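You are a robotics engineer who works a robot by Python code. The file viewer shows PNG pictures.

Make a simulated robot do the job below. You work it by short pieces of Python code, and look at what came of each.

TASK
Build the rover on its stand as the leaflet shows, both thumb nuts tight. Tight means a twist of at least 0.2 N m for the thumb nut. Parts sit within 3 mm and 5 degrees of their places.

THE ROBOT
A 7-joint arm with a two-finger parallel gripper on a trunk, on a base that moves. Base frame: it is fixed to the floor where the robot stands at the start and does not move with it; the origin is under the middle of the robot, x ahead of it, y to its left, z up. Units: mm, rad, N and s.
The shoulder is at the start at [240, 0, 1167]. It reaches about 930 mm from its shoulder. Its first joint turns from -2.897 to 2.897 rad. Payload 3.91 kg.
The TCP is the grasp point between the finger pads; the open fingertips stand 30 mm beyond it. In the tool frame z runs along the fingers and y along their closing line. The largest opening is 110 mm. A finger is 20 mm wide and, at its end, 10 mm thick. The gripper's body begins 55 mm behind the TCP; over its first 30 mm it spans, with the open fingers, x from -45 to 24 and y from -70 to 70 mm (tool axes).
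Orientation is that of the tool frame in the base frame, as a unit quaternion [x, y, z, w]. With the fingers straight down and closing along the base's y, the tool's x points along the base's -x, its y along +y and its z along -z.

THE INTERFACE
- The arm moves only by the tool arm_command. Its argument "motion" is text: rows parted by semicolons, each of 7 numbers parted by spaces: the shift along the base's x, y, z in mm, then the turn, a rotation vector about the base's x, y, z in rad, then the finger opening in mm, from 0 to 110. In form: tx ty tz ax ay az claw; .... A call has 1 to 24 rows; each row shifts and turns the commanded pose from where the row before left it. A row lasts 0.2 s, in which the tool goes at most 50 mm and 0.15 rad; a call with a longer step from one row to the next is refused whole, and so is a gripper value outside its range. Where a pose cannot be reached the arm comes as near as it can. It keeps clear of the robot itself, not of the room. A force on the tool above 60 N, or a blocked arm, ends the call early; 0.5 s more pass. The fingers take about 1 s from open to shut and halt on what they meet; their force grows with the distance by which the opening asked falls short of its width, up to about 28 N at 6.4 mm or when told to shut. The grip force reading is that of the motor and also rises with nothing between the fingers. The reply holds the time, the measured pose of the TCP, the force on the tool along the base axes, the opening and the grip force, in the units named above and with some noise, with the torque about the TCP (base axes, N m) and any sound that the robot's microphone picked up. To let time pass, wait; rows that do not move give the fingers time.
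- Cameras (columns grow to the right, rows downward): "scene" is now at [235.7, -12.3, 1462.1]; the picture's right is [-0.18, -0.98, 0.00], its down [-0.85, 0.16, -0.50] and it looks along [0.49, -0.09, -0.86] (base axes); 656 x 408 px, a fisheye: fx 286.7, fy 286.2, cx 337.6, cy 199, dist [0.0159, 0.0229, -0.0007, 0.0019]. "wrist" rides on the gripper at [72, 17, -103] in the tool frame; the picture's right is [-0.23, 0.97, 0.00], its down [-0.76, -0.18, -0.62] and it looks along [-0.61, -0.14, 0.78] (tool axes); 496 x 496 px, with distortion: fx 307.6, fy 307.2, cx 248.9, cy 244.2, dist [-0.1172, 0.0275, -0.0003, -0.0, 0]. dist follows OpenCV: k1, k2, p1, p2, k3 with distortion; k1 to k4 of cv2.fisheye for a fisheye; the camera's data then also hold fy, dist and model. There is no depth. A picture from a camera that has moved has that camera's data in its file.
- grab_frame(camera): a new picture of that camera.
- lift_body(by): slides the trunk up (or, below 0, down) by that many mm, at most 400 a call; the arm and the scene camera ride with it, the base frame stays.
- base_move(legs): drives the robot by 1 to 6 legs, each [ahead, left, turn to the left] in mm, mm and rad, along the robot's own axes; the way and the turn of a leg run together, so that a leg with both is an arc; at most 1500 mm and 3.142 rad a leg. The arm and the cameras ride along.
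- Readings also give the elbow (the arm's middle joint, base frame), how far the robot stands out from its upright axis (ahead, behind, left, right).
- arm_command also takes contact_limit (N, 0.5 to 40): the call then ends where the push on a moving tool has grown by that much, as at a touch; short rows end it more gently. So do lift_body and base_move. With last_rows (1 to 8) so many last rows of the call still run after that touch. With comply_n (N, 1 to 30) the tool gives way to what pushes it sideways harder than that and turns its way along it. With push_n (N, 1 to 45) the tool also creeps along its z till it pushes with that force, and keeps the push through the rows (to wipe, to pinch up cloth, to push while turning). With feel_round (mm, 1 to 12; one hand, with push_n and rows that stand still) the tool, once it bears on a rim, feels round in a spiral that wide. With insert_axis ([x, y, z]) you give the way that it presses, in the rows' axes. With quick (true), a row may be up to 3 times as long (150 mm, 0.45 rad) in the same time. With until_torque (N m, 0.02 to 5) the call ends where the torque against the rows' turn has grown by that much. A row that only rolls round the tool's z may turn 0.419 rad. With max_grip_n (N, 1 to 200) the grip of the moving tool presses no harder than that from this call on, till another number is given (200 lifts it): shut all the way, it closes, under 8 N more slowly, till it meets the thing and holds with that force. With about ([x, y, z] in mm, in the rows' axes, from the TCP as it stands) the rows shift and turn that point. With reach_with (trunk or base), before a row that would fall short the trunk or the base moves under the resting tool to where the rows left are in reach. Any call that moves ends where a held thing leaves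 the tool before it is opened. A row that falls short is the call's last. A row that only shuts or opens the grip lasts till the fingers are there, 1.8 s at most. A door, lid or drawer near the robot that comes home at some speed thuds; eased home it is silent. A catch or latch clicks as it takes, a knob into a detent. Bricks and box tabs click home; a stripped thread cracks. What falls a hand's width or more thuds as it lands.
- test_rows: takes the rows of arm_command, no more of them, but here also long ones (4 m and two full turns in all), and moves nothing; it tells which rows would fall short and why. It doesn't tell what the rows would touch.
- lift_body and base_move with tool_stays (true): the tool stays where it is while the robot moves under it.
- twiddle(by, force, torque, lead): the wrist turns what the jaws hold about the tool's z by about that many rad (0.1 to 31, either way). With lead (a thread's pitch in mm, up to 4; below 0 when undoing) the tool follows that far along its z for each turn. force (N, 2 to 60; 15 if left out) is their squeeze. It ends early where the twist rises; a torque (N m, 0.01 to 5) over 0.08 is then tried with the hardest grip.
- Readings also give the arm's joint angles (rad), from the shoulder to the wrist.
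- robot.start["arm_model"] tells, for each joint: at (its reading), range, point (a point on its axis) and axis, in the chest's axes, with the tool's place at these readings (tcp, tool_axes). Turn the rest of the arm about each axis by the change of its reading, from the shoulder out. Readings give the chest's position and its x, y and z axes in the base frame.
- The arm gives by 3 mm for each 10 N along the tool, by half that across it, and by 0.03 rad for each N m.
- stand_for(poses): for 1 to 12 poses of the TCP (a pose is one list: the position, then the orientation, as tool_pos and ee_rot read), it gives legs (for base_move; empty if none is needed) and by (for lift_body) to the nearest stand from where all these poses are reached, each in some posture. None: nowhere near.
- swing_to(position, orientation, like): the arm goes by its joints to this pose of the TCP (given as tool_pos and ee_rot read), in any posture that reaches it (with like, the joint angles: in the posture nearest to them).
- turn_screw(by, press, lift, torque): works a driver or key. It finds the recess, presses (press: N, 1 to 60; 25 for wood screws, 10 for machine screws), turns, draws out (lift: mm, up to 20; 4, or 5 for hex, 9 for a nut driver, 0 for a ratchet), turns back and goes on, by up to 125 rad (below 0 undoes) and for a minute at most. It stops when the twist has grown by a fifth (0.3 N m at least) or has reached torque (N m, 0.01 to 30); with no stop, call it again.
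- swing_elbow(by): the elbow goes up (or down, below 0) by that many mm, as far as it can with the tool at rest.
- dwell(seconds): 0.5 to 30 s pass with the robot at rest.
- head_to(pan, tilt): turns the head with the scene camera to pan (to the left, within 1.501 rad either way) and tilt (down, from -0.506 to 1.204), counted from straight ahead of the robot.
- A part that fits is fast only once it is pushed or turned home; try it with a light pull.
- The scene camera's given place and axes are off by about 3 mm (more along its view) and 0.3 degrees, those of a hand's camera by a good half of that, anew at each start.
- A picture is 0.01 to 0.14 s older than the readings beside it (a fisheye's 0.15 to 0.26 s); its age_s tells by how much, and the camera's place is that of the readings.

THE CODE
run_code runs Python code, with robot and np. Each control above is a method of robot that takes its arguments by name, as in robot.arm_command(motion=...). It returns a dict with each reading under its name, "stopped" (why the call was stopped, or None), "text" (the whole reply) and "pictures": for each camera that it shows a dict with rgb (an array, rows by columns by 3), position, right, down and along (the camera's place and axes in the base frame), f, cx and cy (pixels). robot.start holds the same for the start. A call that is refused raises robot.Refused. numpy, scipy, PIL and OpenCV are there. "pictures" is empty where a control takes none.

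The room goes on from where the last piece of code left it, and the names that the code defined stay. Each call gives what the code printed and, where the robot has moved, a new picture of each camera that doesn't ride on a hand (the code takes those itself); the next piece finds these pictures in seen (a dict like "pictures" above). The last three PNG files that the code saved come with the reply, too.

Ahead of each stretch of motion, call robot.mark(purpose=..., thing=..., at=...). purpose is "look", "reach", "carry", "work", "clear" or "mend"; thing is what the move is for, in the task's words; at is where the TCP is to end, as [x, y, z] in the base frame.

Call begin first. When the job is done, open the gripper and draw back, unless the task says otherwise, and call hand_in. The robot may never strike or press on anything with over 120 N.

Request:
begin()

```text
The code runs in /workdir/runs/start0.
time: 0.0
tool_pos: [337.3, 404.5, 1133.3]
ee_rot: [0.0, 1.0, 0.0, 0.0]
contact_force: [-0.5, 0.0, -1.2]
ft_torque: [0.02, -0.02, 0.01]
width: 110.0
grip_force: 0.0
joint angles: [-0.258, 1.927, -1.325, 1.991, -1.147, 1.637, -0.833]
elbow: [553.0, 116.0, 1300.1]
trunk travel left (down, up): [-682.0, 0.0]
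robot x, y, heading: [0.7, -0.6, 0.002]
stands out: [631.0, 340.0, 475.0, 340.0]
chest position: [139.5, -0.0, 1166.8]
chest axes: [[1.0, 0.0, 0.0], [0.0, 1.0, 0.0], [0.0, 0.0, 1.0]]
head pan, tilt: [-0.185, 1.045]
at 0 s; pictures: scene
```

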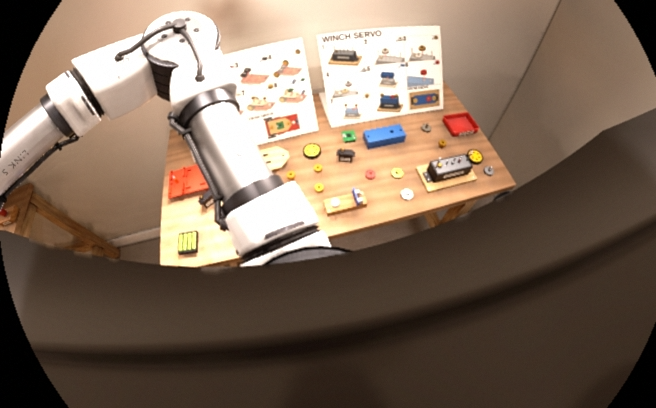

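```python
import numpy as np, cv2
from PIL import Image
print(robot.start.keys())
for k,v in robot.start.items():
    if k!='pictures': print(k, v)
for c,p in robot.start['pictures'].items():
    print(c,{k:v for k,v in p.items() if k!='rgb'})
p=robot.grab_frame(camera='scene')
print(p.keys())
im=p['pictures']['scene']['rgb']
Image.fromarray(im[0:290,140:540]).resize((1600,1160),Image.LANCZOS).save('s0.png')
w=robot.grab_frame(camera='wrist')
print({k:v for k,v in w['pictures']['wrist'].items() if k!='rgb'})
Image.fromarray(w['pictures']['wrist']['rgb']).resize((992,992),Image.LANCZOS).save('w0.png')
```

```text
dict_keys(['stopped', 'text', 'time', 'tool_pos', 'ee_rot', 'contact_force', 'ft_torque', 'width', 'grip_force', 'joint angles', 'elbow', 'trunk travel left (down, up)', 'robot x, y, heading', 'stands out', 'chest position', 'chest axes', 'head pan, tilt', 'pictures', 'arm_model'])
stopped None
text time: 0.0
tool_pos: [337.3, 404.5, 1133.3]
ee_rot: [0.0, 1.0, 0.0, 0.0]
contact_force: [-0.5, 0.0, -1.2]
ft_torque: [0.02, -0.02, 0.01]
width: 110.0
grip_force: 0.0
joint angles: [-0.258, 1.927, -1.325, 1.991, -1.147, 1.637, -0.833]
elbow: [553.0, 116.0, 1300.1]
trunk travel left (down, up): [-682.0, 0.0]
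robot x, y, heading: [0.7, -0.6, 0.002]
stands out: [631.0, 340.0, 475.0, 340.0]
chest position: [139.5, -0.0, 1166.8]
chest axes: [[1.0, 0.0, 0.0], [0.0, 1.0, 0.0], [0.0, 0.0, 1.0]]
head pan, tilt: [-0.185, 1.045]
time 0.0
tool_pos [337.3, 404.5, 1133.3]
ee_rot [0.0, 1.0, 0.0, 0.0]
contact_force [-0.5, 0.0, -1.2]
ft_torque [0.02, -0.02, 0.01]
width 110.0
grip_force 0.0
joint angles [-0.258, 1.927, -1.325, 1.991, -1.147, 1.637, -0.833]
elbow [553.0, 116.0, 1300.1]
trunk travel left (down, up) [-682.0, 0.0]
robot x, y, heading [0.7, -0.6, 0.002]
stands out [631.0, 340.0, 475.0, 340.0]
chest position [139.5, -0.0, 1166.8]
chest axes [[1.0, 0.0, 0.0], [0.0, 1.0, 0.0], [0.0, 0.0, 1.0]]
head pan, tilt [-0.185, 1.045]
arm_model {'at': [-0.25779, 1.92632, -1.3247, 1.99177, -1.14616, 1.63712, -0.83322], 'range': [[-2.86234, 2.86234], [-1.15192, 2.16421], [-2.56563, 2.56563], [0.03491, 2.56563], [-2.86234, 2.86234], [-2.00713, 2.00713], [-3.00197, 3.00197]], 'point': [[100.0, 0.0, 100.0], [100.0, 0.0, 0.0], [197.9, 25.8, 37.6], [414.7, 118.4, 133.4], [361.9, 224.3, 155.5], [197.6, 405.1, 171.7], [197.6, 405.1, 101.7]], 'axis': [[0.0, 0.0, -1.0], [0.2549, -0.967, 0.0], [0.9065, 0.239, 0.3481], [-0.2644, -0.3217, 0.9092], [-0.671, 0.7385, 0.0662], [-0.7401, -0.6725, 0.0001], [0.0, 0.0, -1.0]], 'slides': [False, False, False, False, False, False, False], 'tcp': [197.6, 405.1, -33.3], 'tool_axes': [[-1.0, 0.0, 0.0], [0.0, 1.0, 0.0], [0.0, 0.0, -1.0]]}
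scene {'position': array([ 235.7,  -12.3, 1462.1]), 'right': array([-0.1835, -0.983 ,  0.    ]), 'down': array([-0.8503,  0.1587, -0.5018]), 'along': array([ 0.4933, -0.0921, -0.865 ]), 'f': 286.7, 'cx': 337.6, 'cy': 199.0, 'fy': 286.2, 'dist': array([ 0.0159,  0.0229, -0.0007,  0.0019]), 'model': 'fisheye', 'age_s': 0.221}
wrist {'position': array([ 265.5,  421.3, 1238. ]), 'right': array([0.2272, 0.9738, 0.001 ]), 'down': array([ 0.7606, -0.1782,  0.6243]), 'along': array([ 0.6082, -0.141 , -0.7812]), 'f': 307.6, 'cx': 248.9, 'cy': 244.2, 'fy': 307.2, 'dist': array([-0.1172,  0.0275, -0.0003, -0.    ,  0.    ]), 'model': 'radial', 'age_s': 0.024}
dict_keys(['stopped', 'text', 'taken', 'pictures'])
{'position': array([ 265.5,  421.3, 1238. ]), 'right': array([0.2272, 0.9738, 0.001 ]), 'down': array([ 0.7606, -0.1782,  0.6243]), 'along': array([ 0.6082, -0.141 , -0.7812]), 'f': 307.6, 'cx': 248.9, 'cy': 244.2, 'fy': 307.2, 'dist': array([-0.1172,  0.0275, -0.0003, -0.    ,  0.    ]), 'model': 'radial', 'age_s': 0.024}
at 0 s; pictures: s0.png, w0.png
```

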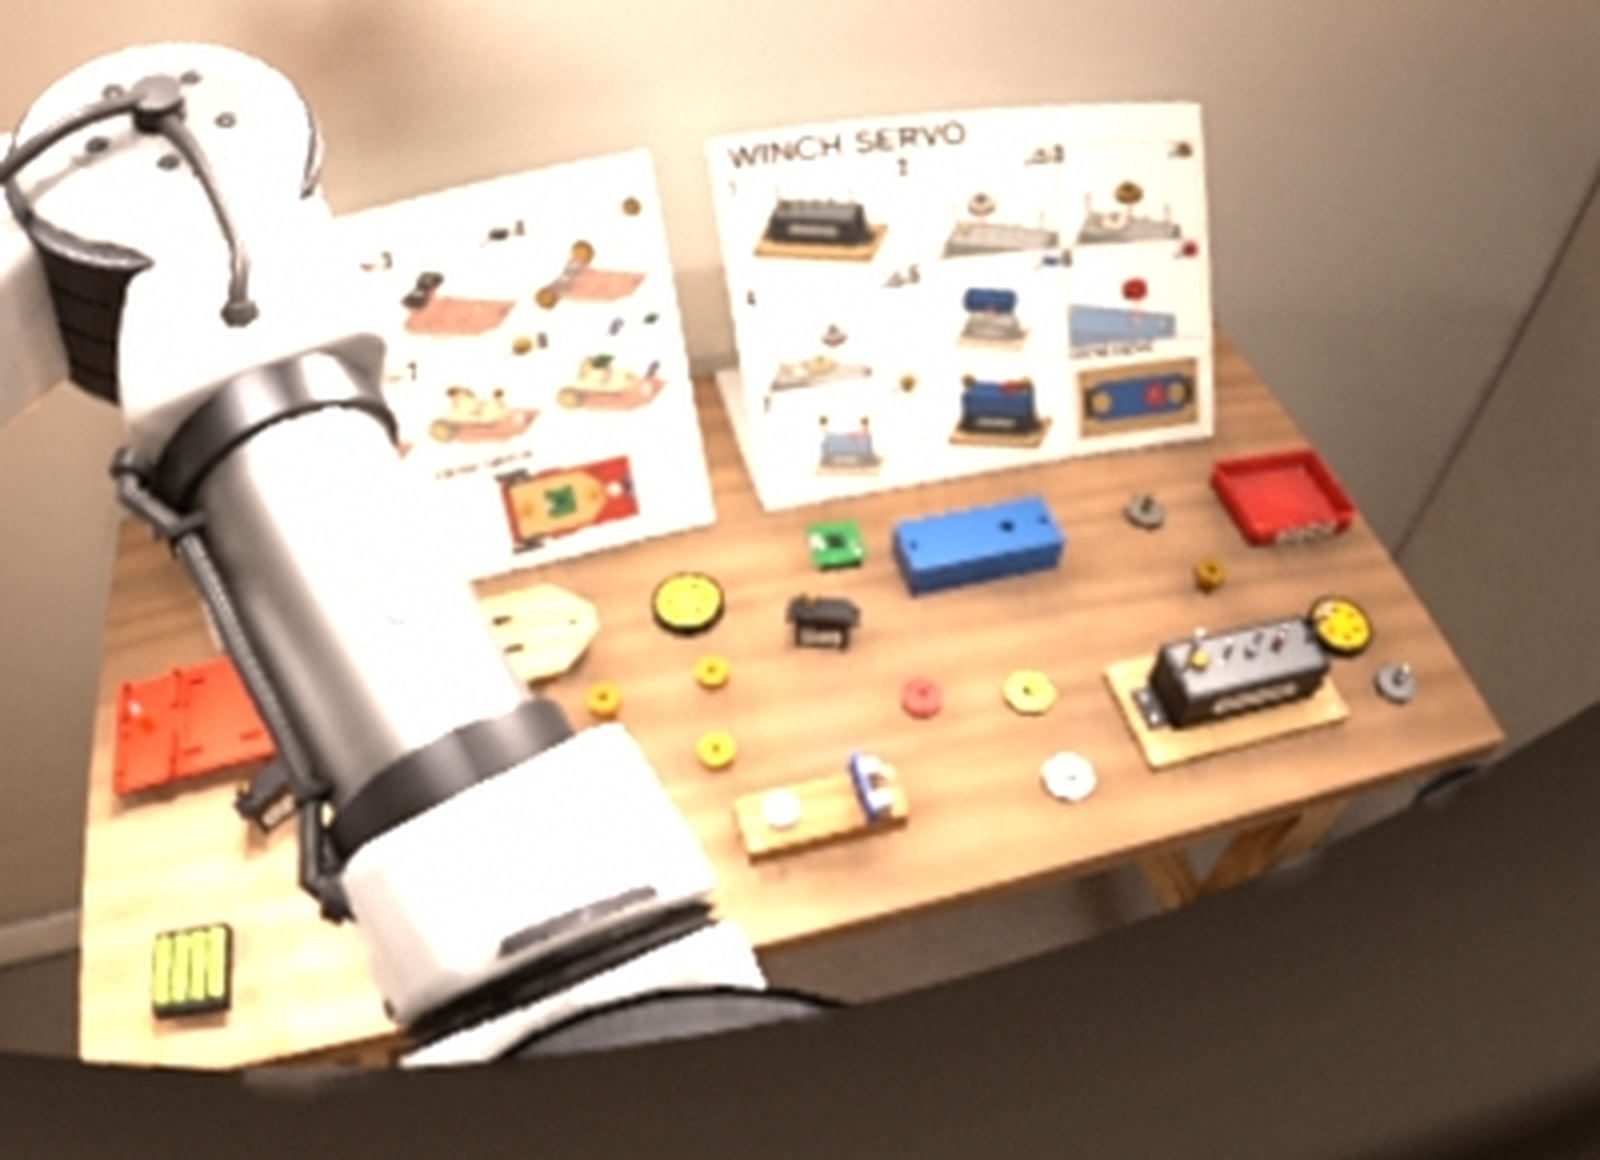

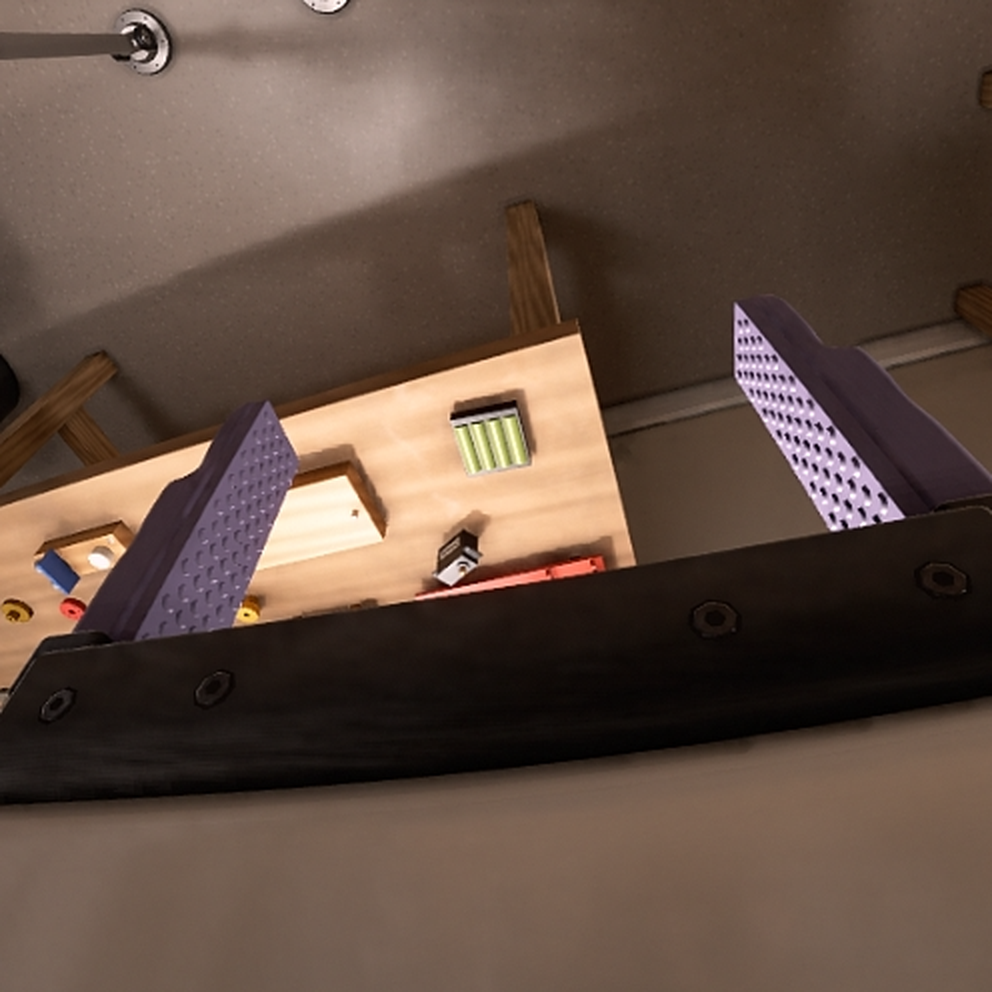

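```python
from scipy.spatial.transform import Rotation as Rot
def Kof(p): return np.array([[p['f'],0,p['cx']],[0,p['fy'],p['cy']],[0,0,1.]])
def Rof(p): return np.array([p['right'],p['down'],p['along']]).T
def ray(p,uv):
    uv=np.array(uv,float).reshape(-1,1,2)
    if p['model']=='fisheye': n=cv2.fisheye.undistortPoints(uv,Kof(p),np.array(p['dist'],float))
    else: n=cv2.undistortPointsIter(uv,Kof(p),np.array(p['dist'],float),None,None,(3,50,1e-9))
    n=n.reshape(-1,2); d=np.c_[n,np.ones(len(n))]@Rof(p).T
    return d/np.linalg.norm(d,axis=1)[:,None]
def hit(p,uv,z):
    d=ray(p,uv); o=np.array(p['position']); t=(z-o[2])/d[:,2]
    r=o+d*t[:,None]
    return r[0] if len(r)==1 else r
def proj(p,X):
    X=np.array(X,float).reshape(-1,3); c=(X-np.array(p['position']))@Rof(p)
    if p['model']=='fisheye':
        r=np.hypot(c[:,0],c[:,1]); th=np.arctan2(r,c[:,2]); k=p['dist']
        td=th*(1+k[0]*th**2+k[1]*th**4+k[2]*th**6+k[3]*th**8); s=td/np.maximum(r,1e-9)
        u=np.c_[p['f']*s*c[:,0]+p['cx'],p['fy']*s*c[:,1]+p['cy']]
    else:
        k=p['dist']; x=c[:,0]/c[:,2]; y=c[:,1]/c[:,2]; r2=x*x+y*y
        g=1+k[0]*r2+k[1]*r2**2+k[4]*r2**3
        xd=x*g+2*k[2]*x*y+k[3]*(r2+2*x*x); yd=y*g+k[2]*(r2+2*y*y)+2*k[3]*x*y
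        u=np.c_[p['f']*xd+p['cx'],p['fy']*yd+p['cy']]
        u[(c[:,2]<=0)|(r2>3)]=-1e4
    return u[0] if len(u)==1 else u
def tri(obs):
    A=np.zeros((3,3));b=np.zeros(3);L=[]
    for p,uv in obs:
        d=ray(p,uv)[0];o=np.array(p['position']);M=np.eye(3)-np.outer(d,d);A+=M;b+=M@o;L.append((M,o))
    X=np.linalg.solve(A,b)
    return X,[round(float(np.linalg.norm(M@(X-o))),2) for M,o in L]
def avg(cam,n=6):
    ps=[robot.grab_frame(camera=cam)['pictures'][cam] for i in range(n)]
    p=dict(ps[-1]); p['rgb']=np.clip(np.mean([q['rgb'].astype(float) for q in ps],0)+.5,0,255).astype(np.uint8)
    for k in ['position','right','down','along']: p[k]=np.mean([q[k] for q in ps],0)
    return p
def ortho(p,z,x0,x1,y0,y1,s=2,grid=50,name=None,gamma=1.0):
    # picture: up = +x, left = +y
    xs=np.arange(x1,x0,-1/s); ys=np.arange(y1,y0,-1/s)
    XX,YY=np.meshgrid(xs,ys,indexing='ij')
    u=proj(p,np.c_[XX.ravel(),YY.ravel(),np.full(XX.size,z)]).astype(np.float32)
    im=cv2.remap(p['rgb'],u[:,0].reshape(XX.shape),u[:,1].reshape(XX.shape),cv2.INTER_CUBIC)
    if gamma!=1: im=(255*(im/255.)**gamma).astype(np.uint8)
    im=np.ascontiguousarray(im)
    if grid:
        ov=im.copy()
        for x in np.arange(np.ceil(x0/grid)*grid,x1,grid):
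            r=int(round((x1-x)*s)); cv2.line(ov,(0,r),(im.shape[1],r),(0,255,255),1)
        for y in np.arange(np.ceil(y0/grid)*grid,y1,grid):
            c=int(round((y1-y)*s)); cv2.line(ov,(c,0),(c,im.shape[0]),(0,255,255),1)
        im=cv2.addWeighted(im,.7,ov,.3,0)
        for x in np.arange(np.ceil(x0/grid)*grid,x1,grid):
            r=int(round((x1-x)*s)); cv2.putText(im,str(int(x)),(2,r-2),0,.45,(0,255,255),1)
        for y in np.arange(np.ceil(y0/grid)*grid,y1,grid):
            c=int(round((y1-y)*s)); cv2.putText(im,str(int(y)),(c+2,12),0,.45,(0,255,255),1)
    if name: Image.fromarray(im).save(name)
    return im
def crop(p,u0,v0,u1,v1,s,name,flip=False,grid=0,gamma=1.0):
    im=p['rgb'][v0:v1,u0:u1]
    if gamma!=1: im=(255*(im/255.)**gamma).astype(np.uint8)
    im=np.array(Image.fromarray(im).resize(((u1-u0)*s,(v1-v0)*s),Image.LANCZOS))
    if grid:
        for u in range(-(-u0//grid)*grid,u1,grid):
            c=int((u-u0+.5)*s); cv2.line(im,(c,0),(c,8),(0,255,255),1); cv2.putText(im,str(u),(c+2,18),0,.4,(0,255,255),1)
            for v in range(-(-v0//grid)*grid,v1,grid):
                cv2.circle(im,(c,int((v-v0+.5)*s)),1,(0,255,255),-1)
        for v in range(-(-v0//grid)*grid,v1,grid):
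            r=int((v-v0+.5)*s); cv2.line(im,(0,r),(8,r),(0,255,255),1); cv2.putText(im,str(v),(10,r+4),0,.4,(0,255,255),1)
    if flip: im=im[::-1,::-1]
    Image.fromarray(np.ascontiguousarray(im)).save(name)
np.set_printoptions(precision=2,suppress=True,linewidth=150)
S0=avg('scene',10); W0=avg('wrist',4)
print(tri([(S0,(140+82/4-.5,1060/4-.5)),(W0,(579/2-.5,335/2-.5))]))
print(tri([(S0,(140+192/4-.5,965/4-.5)),(W0,(493/2-.5,443/2-.5))]))
print(tri([(S0,(140+780/4-.5,805/4-.5)),(W0,(100/2-.5,560/2-.5))]))
```

```text
(array([500.89, 438.87, 768.41]), [11.68, 11.68])
(array([566.57, 346.48, 784.3 ]), [0.53, 0.53])
(array([595.01, -72.56, 817.61]), [4.02, 4.02])
at 0 s; pictures: none, as the robot has not moved
```

```python
ortho(S0,768,430,1150,-720,520,s=1.3,name='o.png')
ortho(W0,768,430,800,-250,520,s=2,name='ow.png')
crop(S0,215,20,455,150,7,'c.png',gamma=2)
```

```text
at 0 s; pictures: o.png, ow.png, c.png
```

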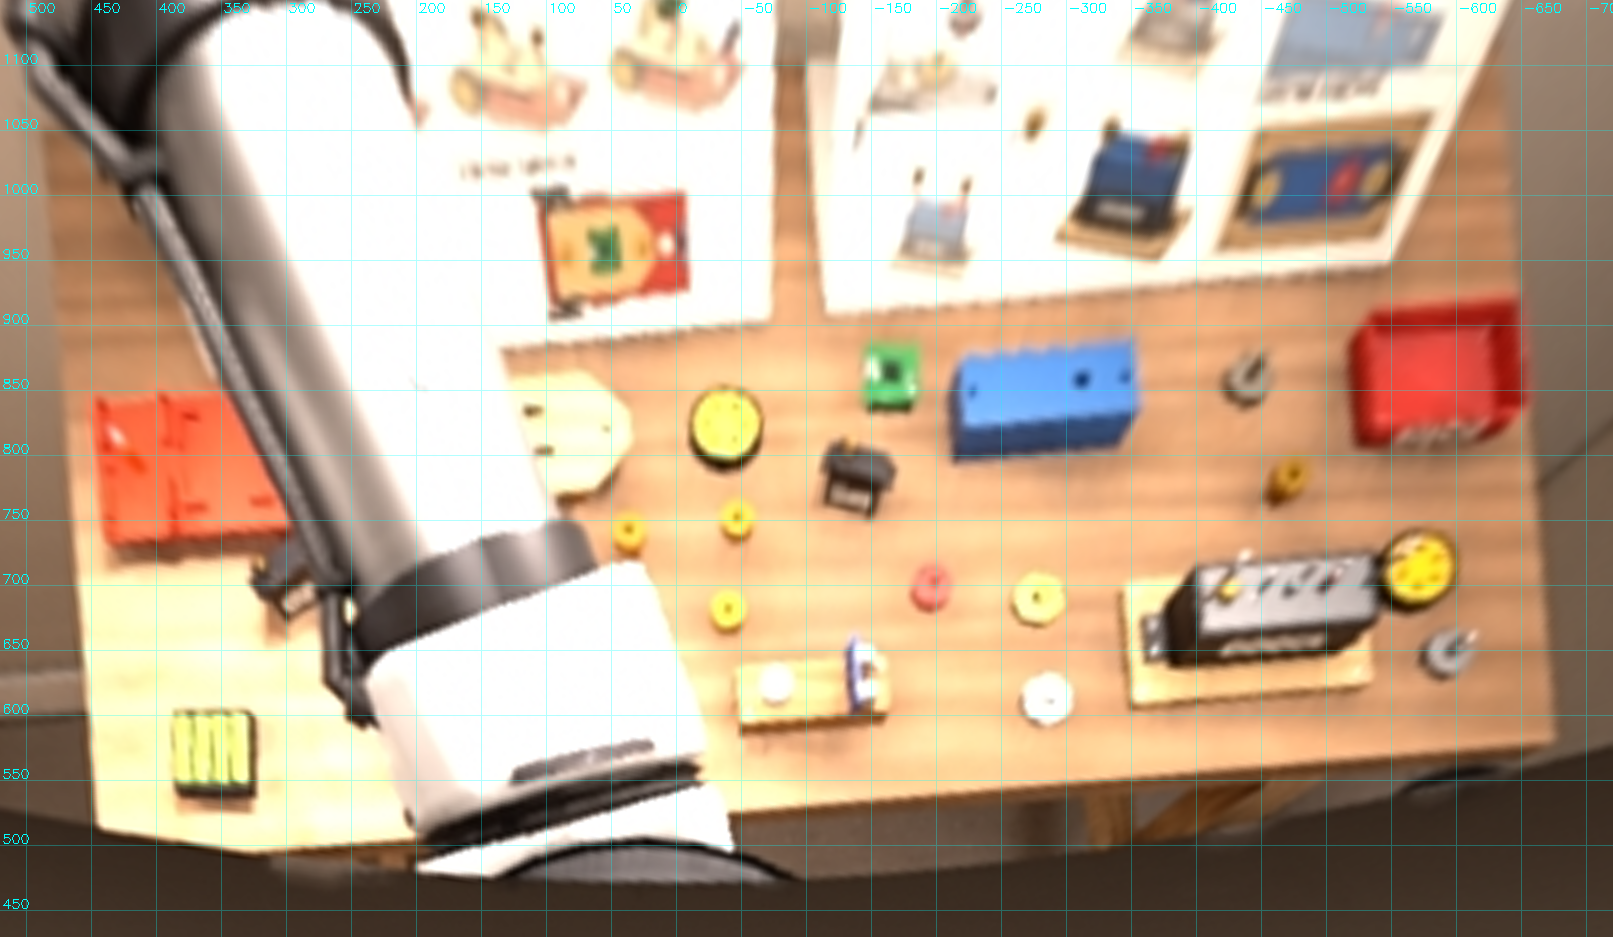

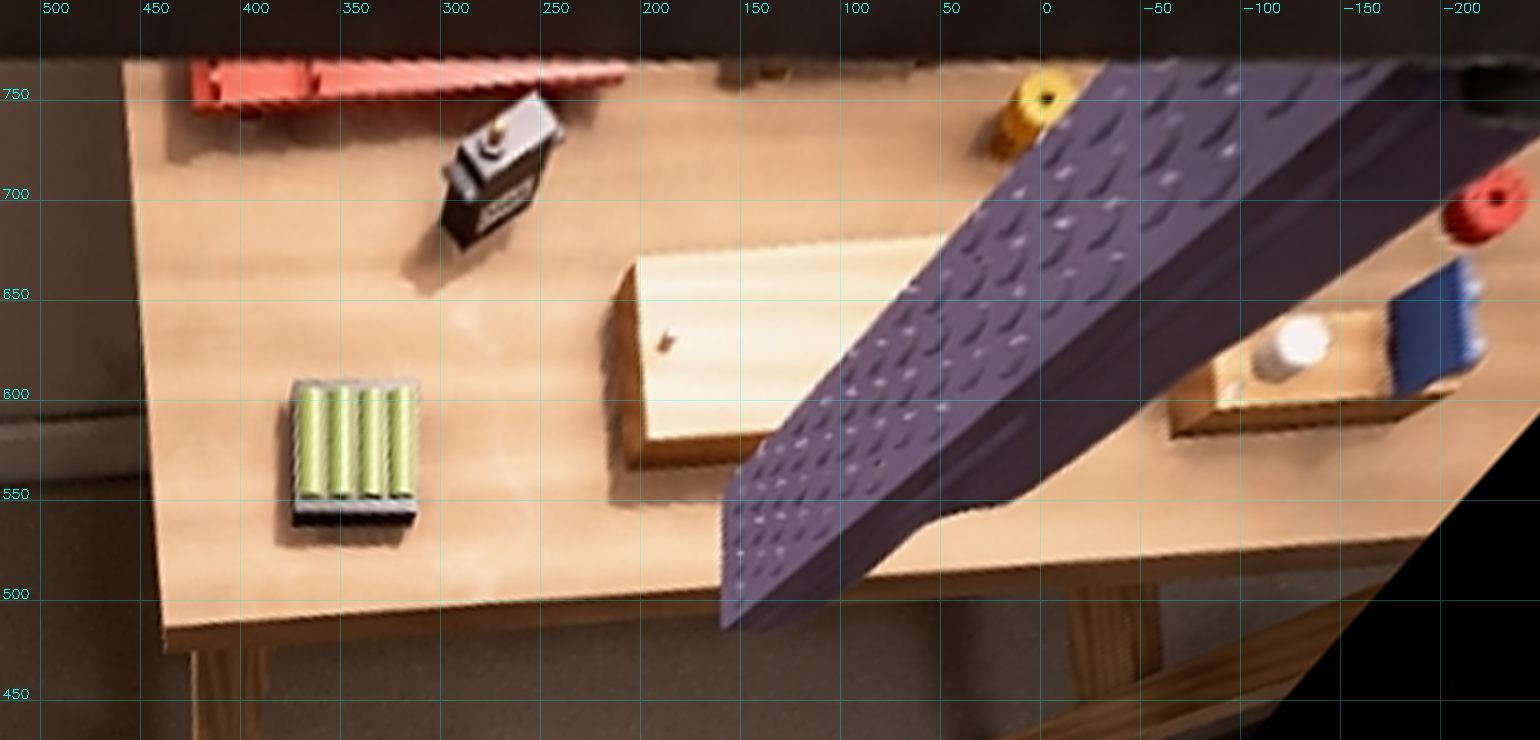

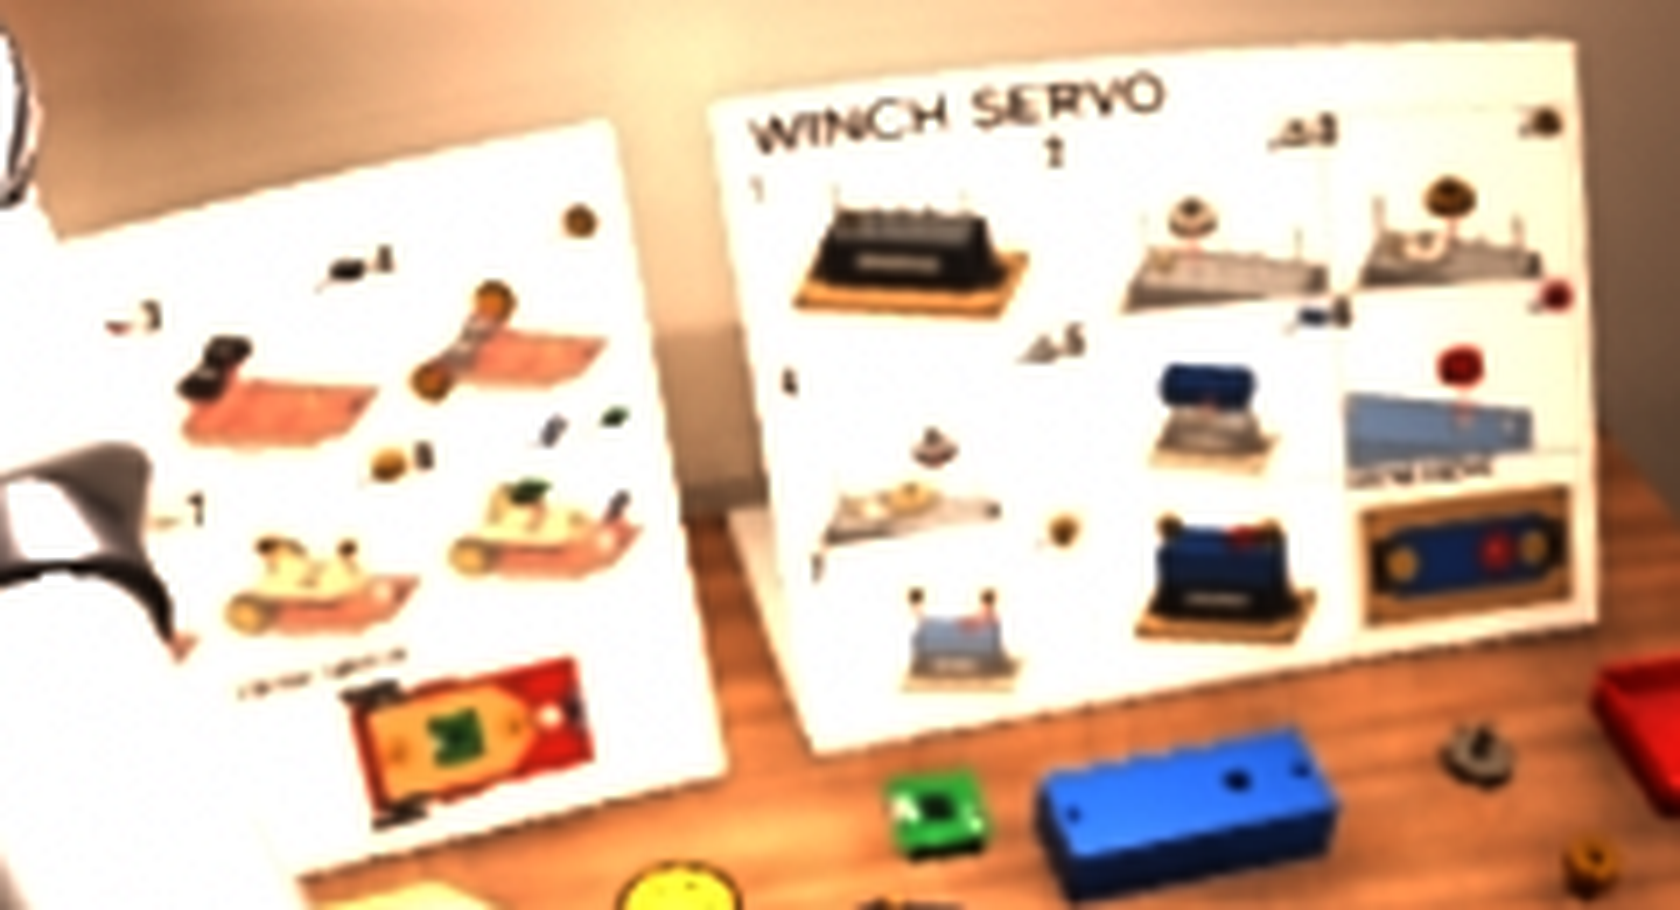

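```python
zt=777
bR=hit(S0,(215+727/7-.5,20+772/7-.5),zt); bL=hit(S0,(215+300/7-.5,20+875/7-.5),zt)
e=(bL-bR)/np.linalg.norm(bL-bR); print(bR,bL,e)
d=ray(S0,(215+610/7-.5,20+120/7-.5))[0]; o=S0['position']; t=((bR-o)@e)/(d@e); print(o+t*d)
b2L=hit(S0,(215+815/7-.5,20+753/7-.5),zt); b2R=hit(S0,(215+1597/7-.5,20+622/7-.5),zt); e2=(b2L-b2R)/np.linalg.norm(b2L-b2R); print(b2L,b2R,e2)
d=ray(S0,(215+1575/7-.5,20+42/7-.5))[0]; t=((b2R-o)@e2)/(d@e2); print(o+t*d)
AM=robot.start['arm_model']
def fk(q,chest=None):
    R=np.eye(3);t=np.zeros(3);pts=[];axs=[]
    for i in range(7):
        a=np.array(AM['axis'][i]);a=a/np.linalg.norm(a);p=np.array(AM['point'][i])
        pts.append(R@p+t);axs.append(R@a)
        Ri=Rot.from_rotvec(a*(q[i]-AM['at'][i])).as_matrix()
        t=R@(p-Ri@p)+t;R=R@Ri
    P=R@np.array(AM['tcp'])+t;Rt=R@np.array(AM['tool_axes']).T
    if chest is None: chest=np.array(robot.start['chest position'])
    return P+chest,Rt,np.array(pts)+chest,np.array(axs)
print(fk(robot.start['joint angles']))
print(fk([0,0,0,0,0,0,0]))
print([m for m in dir(robot) if not m.startswith('_')])
```

```text
[897.25 -71.4  777.  ] [874.97 132.65 777.  ] [-0.11  0.99  0.  ]
[1051.34  -54.58 1041.17]
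[ 901.7  -114.15  777.  ] [ 938.77 -541.29  777.  ] [-0.09  1.   -0.  ]
[1090.26 -528.15 1041.53]
(array([ 337.35,  405.43, 1133.64]), array([[-1.,  0.,  0.],
       [ 0.,  1.,  0.],
       [-0.,  0., -1.]]), array([[ 239.5 ,    0.  , 1266.8 ],
       [ 239.5 ,    0.  , 1166.8 ],
       [ 337.37,   25.81, 1204.47],
       [ 554.09,  118.45, 1300.42],
       [ 501.34,  224.38, 1322.5 ],
       [ 337.14,  405.27, 1338.64],
       [ 337.21,  405.32, 1268.64]]), array([[ 0.  ,  0.  , -1.  ],
       [ 0.26, -0.97,  0.  ],
       [ 0.91,  0.24,  0.35],
       [-0.27, -0.32,  0.91],
       [-0.67,  0.74,  0.07],
       [-0.74, -0.67, -0.  ],
       [ 0.  ,  0.  , -1.  ]]))
(array([239.62,  -0.02, 241.86]), array([[-1.,  0.,  0.],
       [ 0.,  1.,  0.],
       [-0.,  0., -1.]]), array([[ 239.5 ,    0.  , 1266.8 ],
       [ 239.5 ,    0.  , 1166.8 ],
       [ 239.51,   -0.01, 1058.8 ],
       [ 274.85,   -0.01,  806.8 ],
       [ 239.6 ,    0.01,  691.7 ],
       [ 239.62,   -0.02,  446.86],
       [ 239.62,   -0.02,  376.86]]), array([[ 0.,  0., -1.],
       [-0., -1.,  0.],
       [ 0.,  0., -1.],
       [-0., -1.,  0.],
       [ 0., -0., -1.],
       [-0., -1.,  0.],
       [ 0.,  0., -1.]]))
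['Refused', 'start']
at 0 s; pictures: none, as the robot has not moved
```

```python
from scipy.spatial.transform import Slerp
RD=np.diag([-1.,1,-1])
def Rz(a): return Rot.from_rotvec([0,0,np.radians(a)]).as_matrix()
def Ry(a): return Rot.from_rotvec([0,np.radians(a),0]).as_matrix()
def Rx(a): return Rot.from_rotvec([np.radians(a),0,0]).as_matrix()
class St: pass
C=St(); C.P=np.array(robot.start['tool_pos'],float); C.R=RD.copy(); C.w=110.; C.last=robot.start
def meas(r=None):
    r=r or C.last
    return np.array(r['tool_pos'],float),Rot.from_quat(r['ee_rot']).as_matrix()
def plan(wps,v=42,w=0.125,blend=40,start=None,ease=True):
    P0,R0,w0=start or (C.P,C.R,C.w)
    Ps=[np.array(P0,float)];Rs=[R0];Ws=[w0]
    for q in wps:
        Ps.append(np.array(q[0],float) if q[0] is not None else Ps[-1]);Rs.append(q[1] if len(q)>1 and q[1] is not None else Rs[-1]);Ws.append(q[2] if len(q)>2 and q[2] is not None else Ws[-1])
    n=len(Ps)-1;Ps=np.array(Ps);sl=Slerp(np.arange(n+1),Rot.from_matrix(np.array(Rs)))
    u=np.linspace(0,n,200*n+1);P=np.array([np.interp(u,np.arange(n+1),Ps[:,k]) for k in range(3)]).T
    for i in range(1,n):
        la=np.linalg.norm(Ps[i]-Ps[i-1]);lb=np.linalg.norm(Ps[i+1]-Ps[i])
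        if min(la,lb)<1e-3: continue
        b=min(blend,.45*la,.45*lb)
        if b<=0: continue
        fa,fb=b/la,b/lb;A=Ps[i]+(Ps[i-1]-Ps[i])*fa;B=Ps[i]+(Ps[i+1]-Ps[i])*fb
        m=(u>i-fa)&(u<i+fb);s=np.where(u[m]<i,.5*(u[m]-(i-fa))/fa,.5+.5*(u[m]-i)/fb)[:,None]
        P[m]=(1-s)**2*A+2*s*(1-s)*Ps[i]+s*s*B
    RR=sl(u);W=np.interp(u,np.arange(n+1),Ws)
    ds=np.maximum(np.maximum(np.linalg.norm(np.diff(P,axis=0),axis=1)/v,(RR[1:]*RR[:-1].inv()).magnitude()/w),np.abs(np.diff(W))/30)+1e-9
    S=np.r_[0,np.cumsum(ds)];T=S[-1]
    N=max(1,int(np.ceil(T)))
    while True:
        prof=np.ones(N)
        if ease and N>=2:
            for k,f in enumerate([.4,.8]):
                if k<N: prof[k]=min(prof[k],f)
            for k,f in enumerate([.3,.7]):
                if k<N: prof[N-1-k]=min(prof[N-1-k],f)
        if prof.sum()>=T: break
        N+=1
    ss=np.cumsum(prof)/prof.sum()*T;uu=np.clip(np.interp(ss,S,u),0,n);uu[-1]=n
    out=[(np.array([np.interp(x,u,P[:,k]) for k in range(3)]),sl(x).as_matrix(),float(np.interp(x,u,W))) for x in uu]
    return out
def rows_of(poses,start=None):
    P,R=(start or (C.P,C.R))[:2];rows=[]
    for p,r,w in poses:
        rv=Rot.from_matrix(r@R.T).as_rotvec();d=p-P
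        rows.append('%.2f %.2f %.2f %.5f %.5f %.5f %.1f'%(*d,*rv,w));P,R=p,r
    return rows
def show(r):
    P,R=meas(r)
    print('t',r['time'],'P',P,'err',P-C.P,'rot err',np.degrees(Rot.from_matrix(R@C.R.T).as_rotvec()),'F',r['contact_force'],'T',r['ft_torque'],'w',r['width'],'g',r['grip_force'],'\n  q',r['joint angles'],'elbow',r['elbow'],'chest z',r['chest position'][2],'stopped',r['stopped'])
    extra=[l for l in r['text'].split('\n') if l.split(':')[0] not in ('time','tool_pos','ee_rot','contact_force','ft_torque','width','grip_force','joint angles','elbow','trunk travel left (down, up)','robot x, y, heading','stands out','chest position','chest axes','head pan, tilt')]
    if extra: print('  ',extra)
def run(poses,quiet=False,**kw):
    while poses:
        part,poses=poses[:24],poses[24:]
        r=robot.arm_command(motion='; '.join(rows_of(part)),**kw);C.last=r
        C.w=part[-1][2]
        if r['stopped'] or 'push_n' in kw or 'comply_n' in kw:
            C.P,C.R=meas(r)
        else: C.P,C.R=part[-1][0].copy(),part[-1][1].copy()
        if not quiet or r['stopped']: show(r)
        if r['stopped']: break
    return r
def go(wps,v=42,w=0.125,blend=40,hold=0,ease=True,**kw):
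    ps=plan(wps,v,w,blend,ease=ease);ps+=[ps[-1]]*hold
    return run(ps,**kw)
def test(wps):
    ps=[];last=(C.P,C.R,C.w)
    for q in wps:
        last=(np.array(q[0],float) if q[0] is not None else last[0],q[1] if len(q)>1 and q[1] is not None else last[1],C.w);ps.append(last)
    r=robot.test_rows(motion='; '.join(rows_of(ps)));print(r['text']);return r
CAMP=np.array([72,17,-103.]);CAMR=RD.T@Rof(W0)
def vcam(P,R):
    p=dict(W0);p['position']=np.array(P)+R@CAMP;M=R@CAMR;p['right'],p['down'],p['along']=M.T;return p
Rl=Rz(5)@Ry(-41)@RD;Pl=np.array([775,135,1050.])
cs=[bR,bR+e*430,np.array([1051,-54.6,1041])+e*430,[1051,-54.6,1041]]
print(proj(vcam(Pl,Rl),cs))
test([(Pl,Rl)]);print(len(plan([(Pl,Rl)])))
```

```text
[[ 38.15  50.1 ]
 [453.98 -84.93]
 [464.31 233.12]
 [127.66 292.07]]
every row is in reach
15
at 0 s; pictures: scene
```

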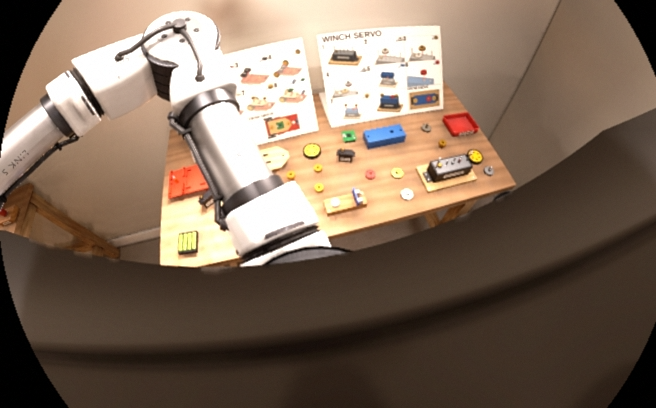

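```python
MASK=np.ones((496,496),np.uint8)
for poly in [[(134,200),(150,232),(122,310),(40,320),(82,242),(100,230),(122,202)],[(367,150),(388,147),(410,172),(430,174),(496,240),(496,255),(416,267),(367,185)],[(0,350),(20,318),(496,253),(496,496),(0,496)]]:
    cv2.fillPoly(MASK,[np.array(poly)],0)
up=np.array([1051,-54.6,1041])-bR; up-=e*(up@e)
G=np.array([bR+e*430*a+up*b for a in np.linspace(.03,.97,16) for b in np.linspace(.03,.88,10)])
def vis(p,G):
    u=np.round(proj(p,G)).astype(int);ok=(u>=0).all(1)&(u<496).all(1);o=np.zeros(len(G),bool);o[ok]=MASK[u[ok,1],u[ok,0]]>0;return o
rng=np.random.default_rng(0);res=[]
for i in range(20000):
    P=np.array([rng.uniform(660,820),rng.uniform(60,260),rng.uniform(1000,1130)]);a=[rng.uniform(-20,30),rng.uniform(25,60),rng.uniform(-25,25)]
    R=Rz(a[0])@Ry(-a[1])@Rz(a[2])@RD;p=vcam(P,R);f=vis(p,G).mean();dd=np.linalg.norm(G-p['position'],axis=1).mean()
    res.append((f-dd/1200,f,dd,*P,*a))
res=np.array(sorted(res,reverse=True));print(res[:12])
```

```text
[[   0.65    0.97  388.35  793.92  146.13 1086.32   13.15   27.59   14.4 ]
 [   0.64    0.96  381.34  758.76  247.25 1015.33   -5.71   44.15   24.3 ]
 [   0.64    0.96  390.43  759.32  250.48 1031.14   -7.36   41.26   23.37]
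 [   0.63    0.97  408.05  799.93  204.79 1116.32   -0.12   26.05   19.04]
 [   0.63    0.97  400.57  759.36  247.4  1053.78   -4.01   36.85   23.72]
 [   0.63    0.97  403.99  774.32  130.27 1088.24   26.63   26.21    5.57]
 [   0.63    0.95  383.45  766.94  144.55 1051.74   17.47   35.48   11.45]
 [   0.63    0.96  398.87  789.15  148.03 1096.67   15.69   25.95   11.11]
 [   0.63    0.96  399.25  765.9   128.44 1073.8    28.68   30.34    4.39]
 [   0.63    0.98  422.83  785.12  140.11 1129.74   29.34   28.19   -5.62]
 [   0.63    0.96  393.12  791.71  245.65 1074.16   -6.78   30.05   20.26]
 [   0.63    0.98  423.9   736.9   113.98 1079.91   24.64   35.32    9.82]]
at 0 s; pictures: none, as the robot has not moved
```

```python
Pl=np.array([790,150,1078.]);Rl=Rz(12)@Ry(-29)@Rz(13)@RD
print(vis(vcam(Pl,Rl),G).mean())
test([(Pl,Rl)])
robot.mark(purpose='look',thing='rover leaflet',at=Pl.tolist())
r=go([(Pl,Rl)])
W1=avg('wrist',6)
def rect(p,O,ex,ey,a0,a1,b0,b1,s,name=None,gamma=1):
    A,B=np.meshgrid(np.arange(a0,a1,1/s),np.arange(b1,b0,-1/s))
    u=proj(p,O+A.reshape(-1,1)*ex+B.reshape(-1,1)*ey).astype(np.float32)
    im=cv2.remap(p['rgb'],u[:,0].reshape(A.shape),u[:,1].reshape(A.shape),cv2.INTER_LANCZOS4)
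    if gamma!=1: im=(255*(im/255.)**gamma).astype(np.uint8)
    if name: Image.fromarray(im).save(name)
    return im
upn=up/np.linalg.norm(up)
rect(W1,bR,-e,upn,-460,20,-20,325,3.5,'leaf.png',gamma=1.5)
crop(W1,0,0,496,496,2,'w.png')
```

```text
0.9375
every row is in reach
t 3.5 P [ 792.   150.7 1078.5] err [2.  0.7 0.5] rot err [-0.33 -0.03 -0.03] F [0.8, 0.6, 0.6] T [0.02, 0.01, -0.02] w 110.0 g 0.0 
  q [0.672, 1.703, -1.428, 1.88, -1.833, 1.401, -2.339] elbow [541.4, -196.5, 1216.9] chest z 1164.4 stopped None
   ["joints allow a turn about the tool's z of: [5.585, -0.698]"]
at 3 s; pictures: scene, leaf.png, w.png
```

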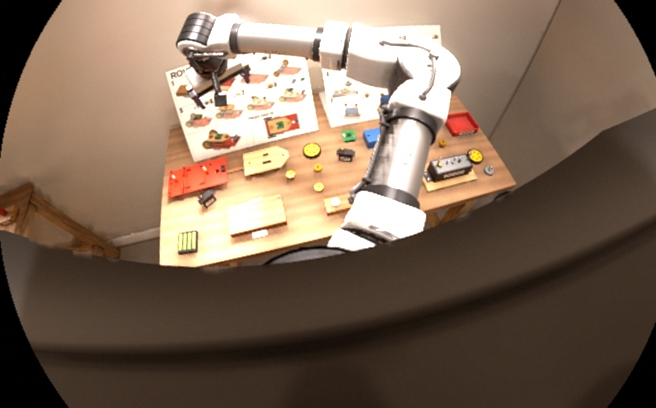

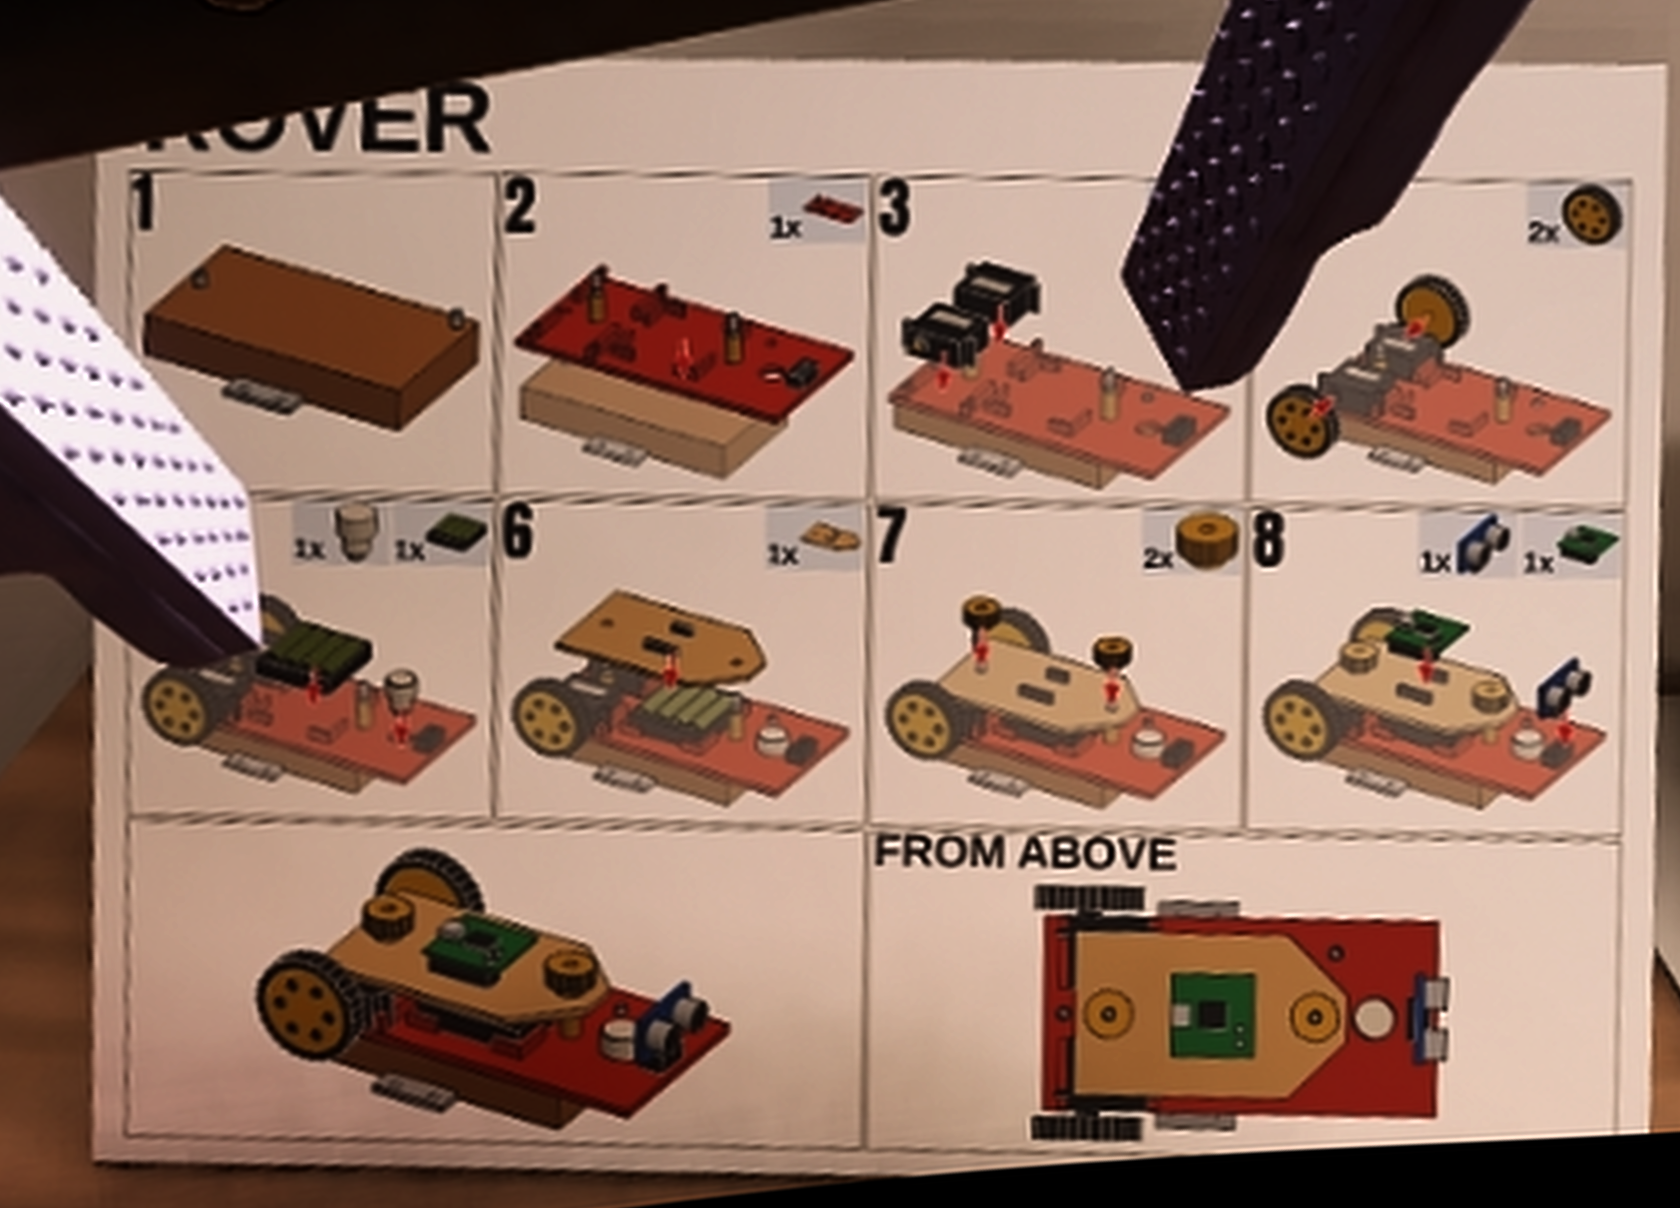

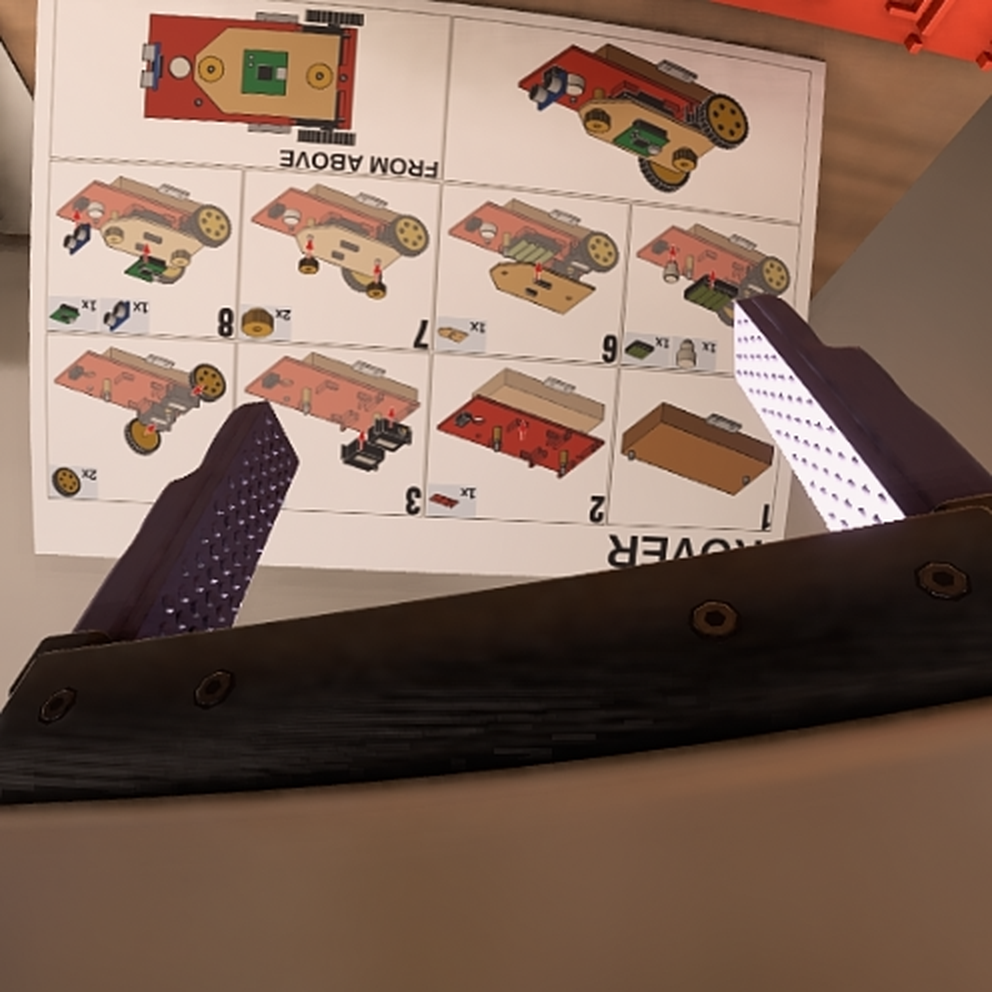

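```python
W1=avg('wrist',12)
rect(W1,bR,-e,upn,-325,-5,180,280,6,'leafA.png',gamma=1.0)
rect(W1,bR,-e,upn,-400,-30,-5,92,5,'leafB.png',gamma=1.0)
S1=avg('scene',16)
ortho(S1,777,480,920,-220,480,s=2.3,name='o.png',gamma=1.6)
```

```text
at 3 s; pictures: leafA.png, leafB.png, o.png
```

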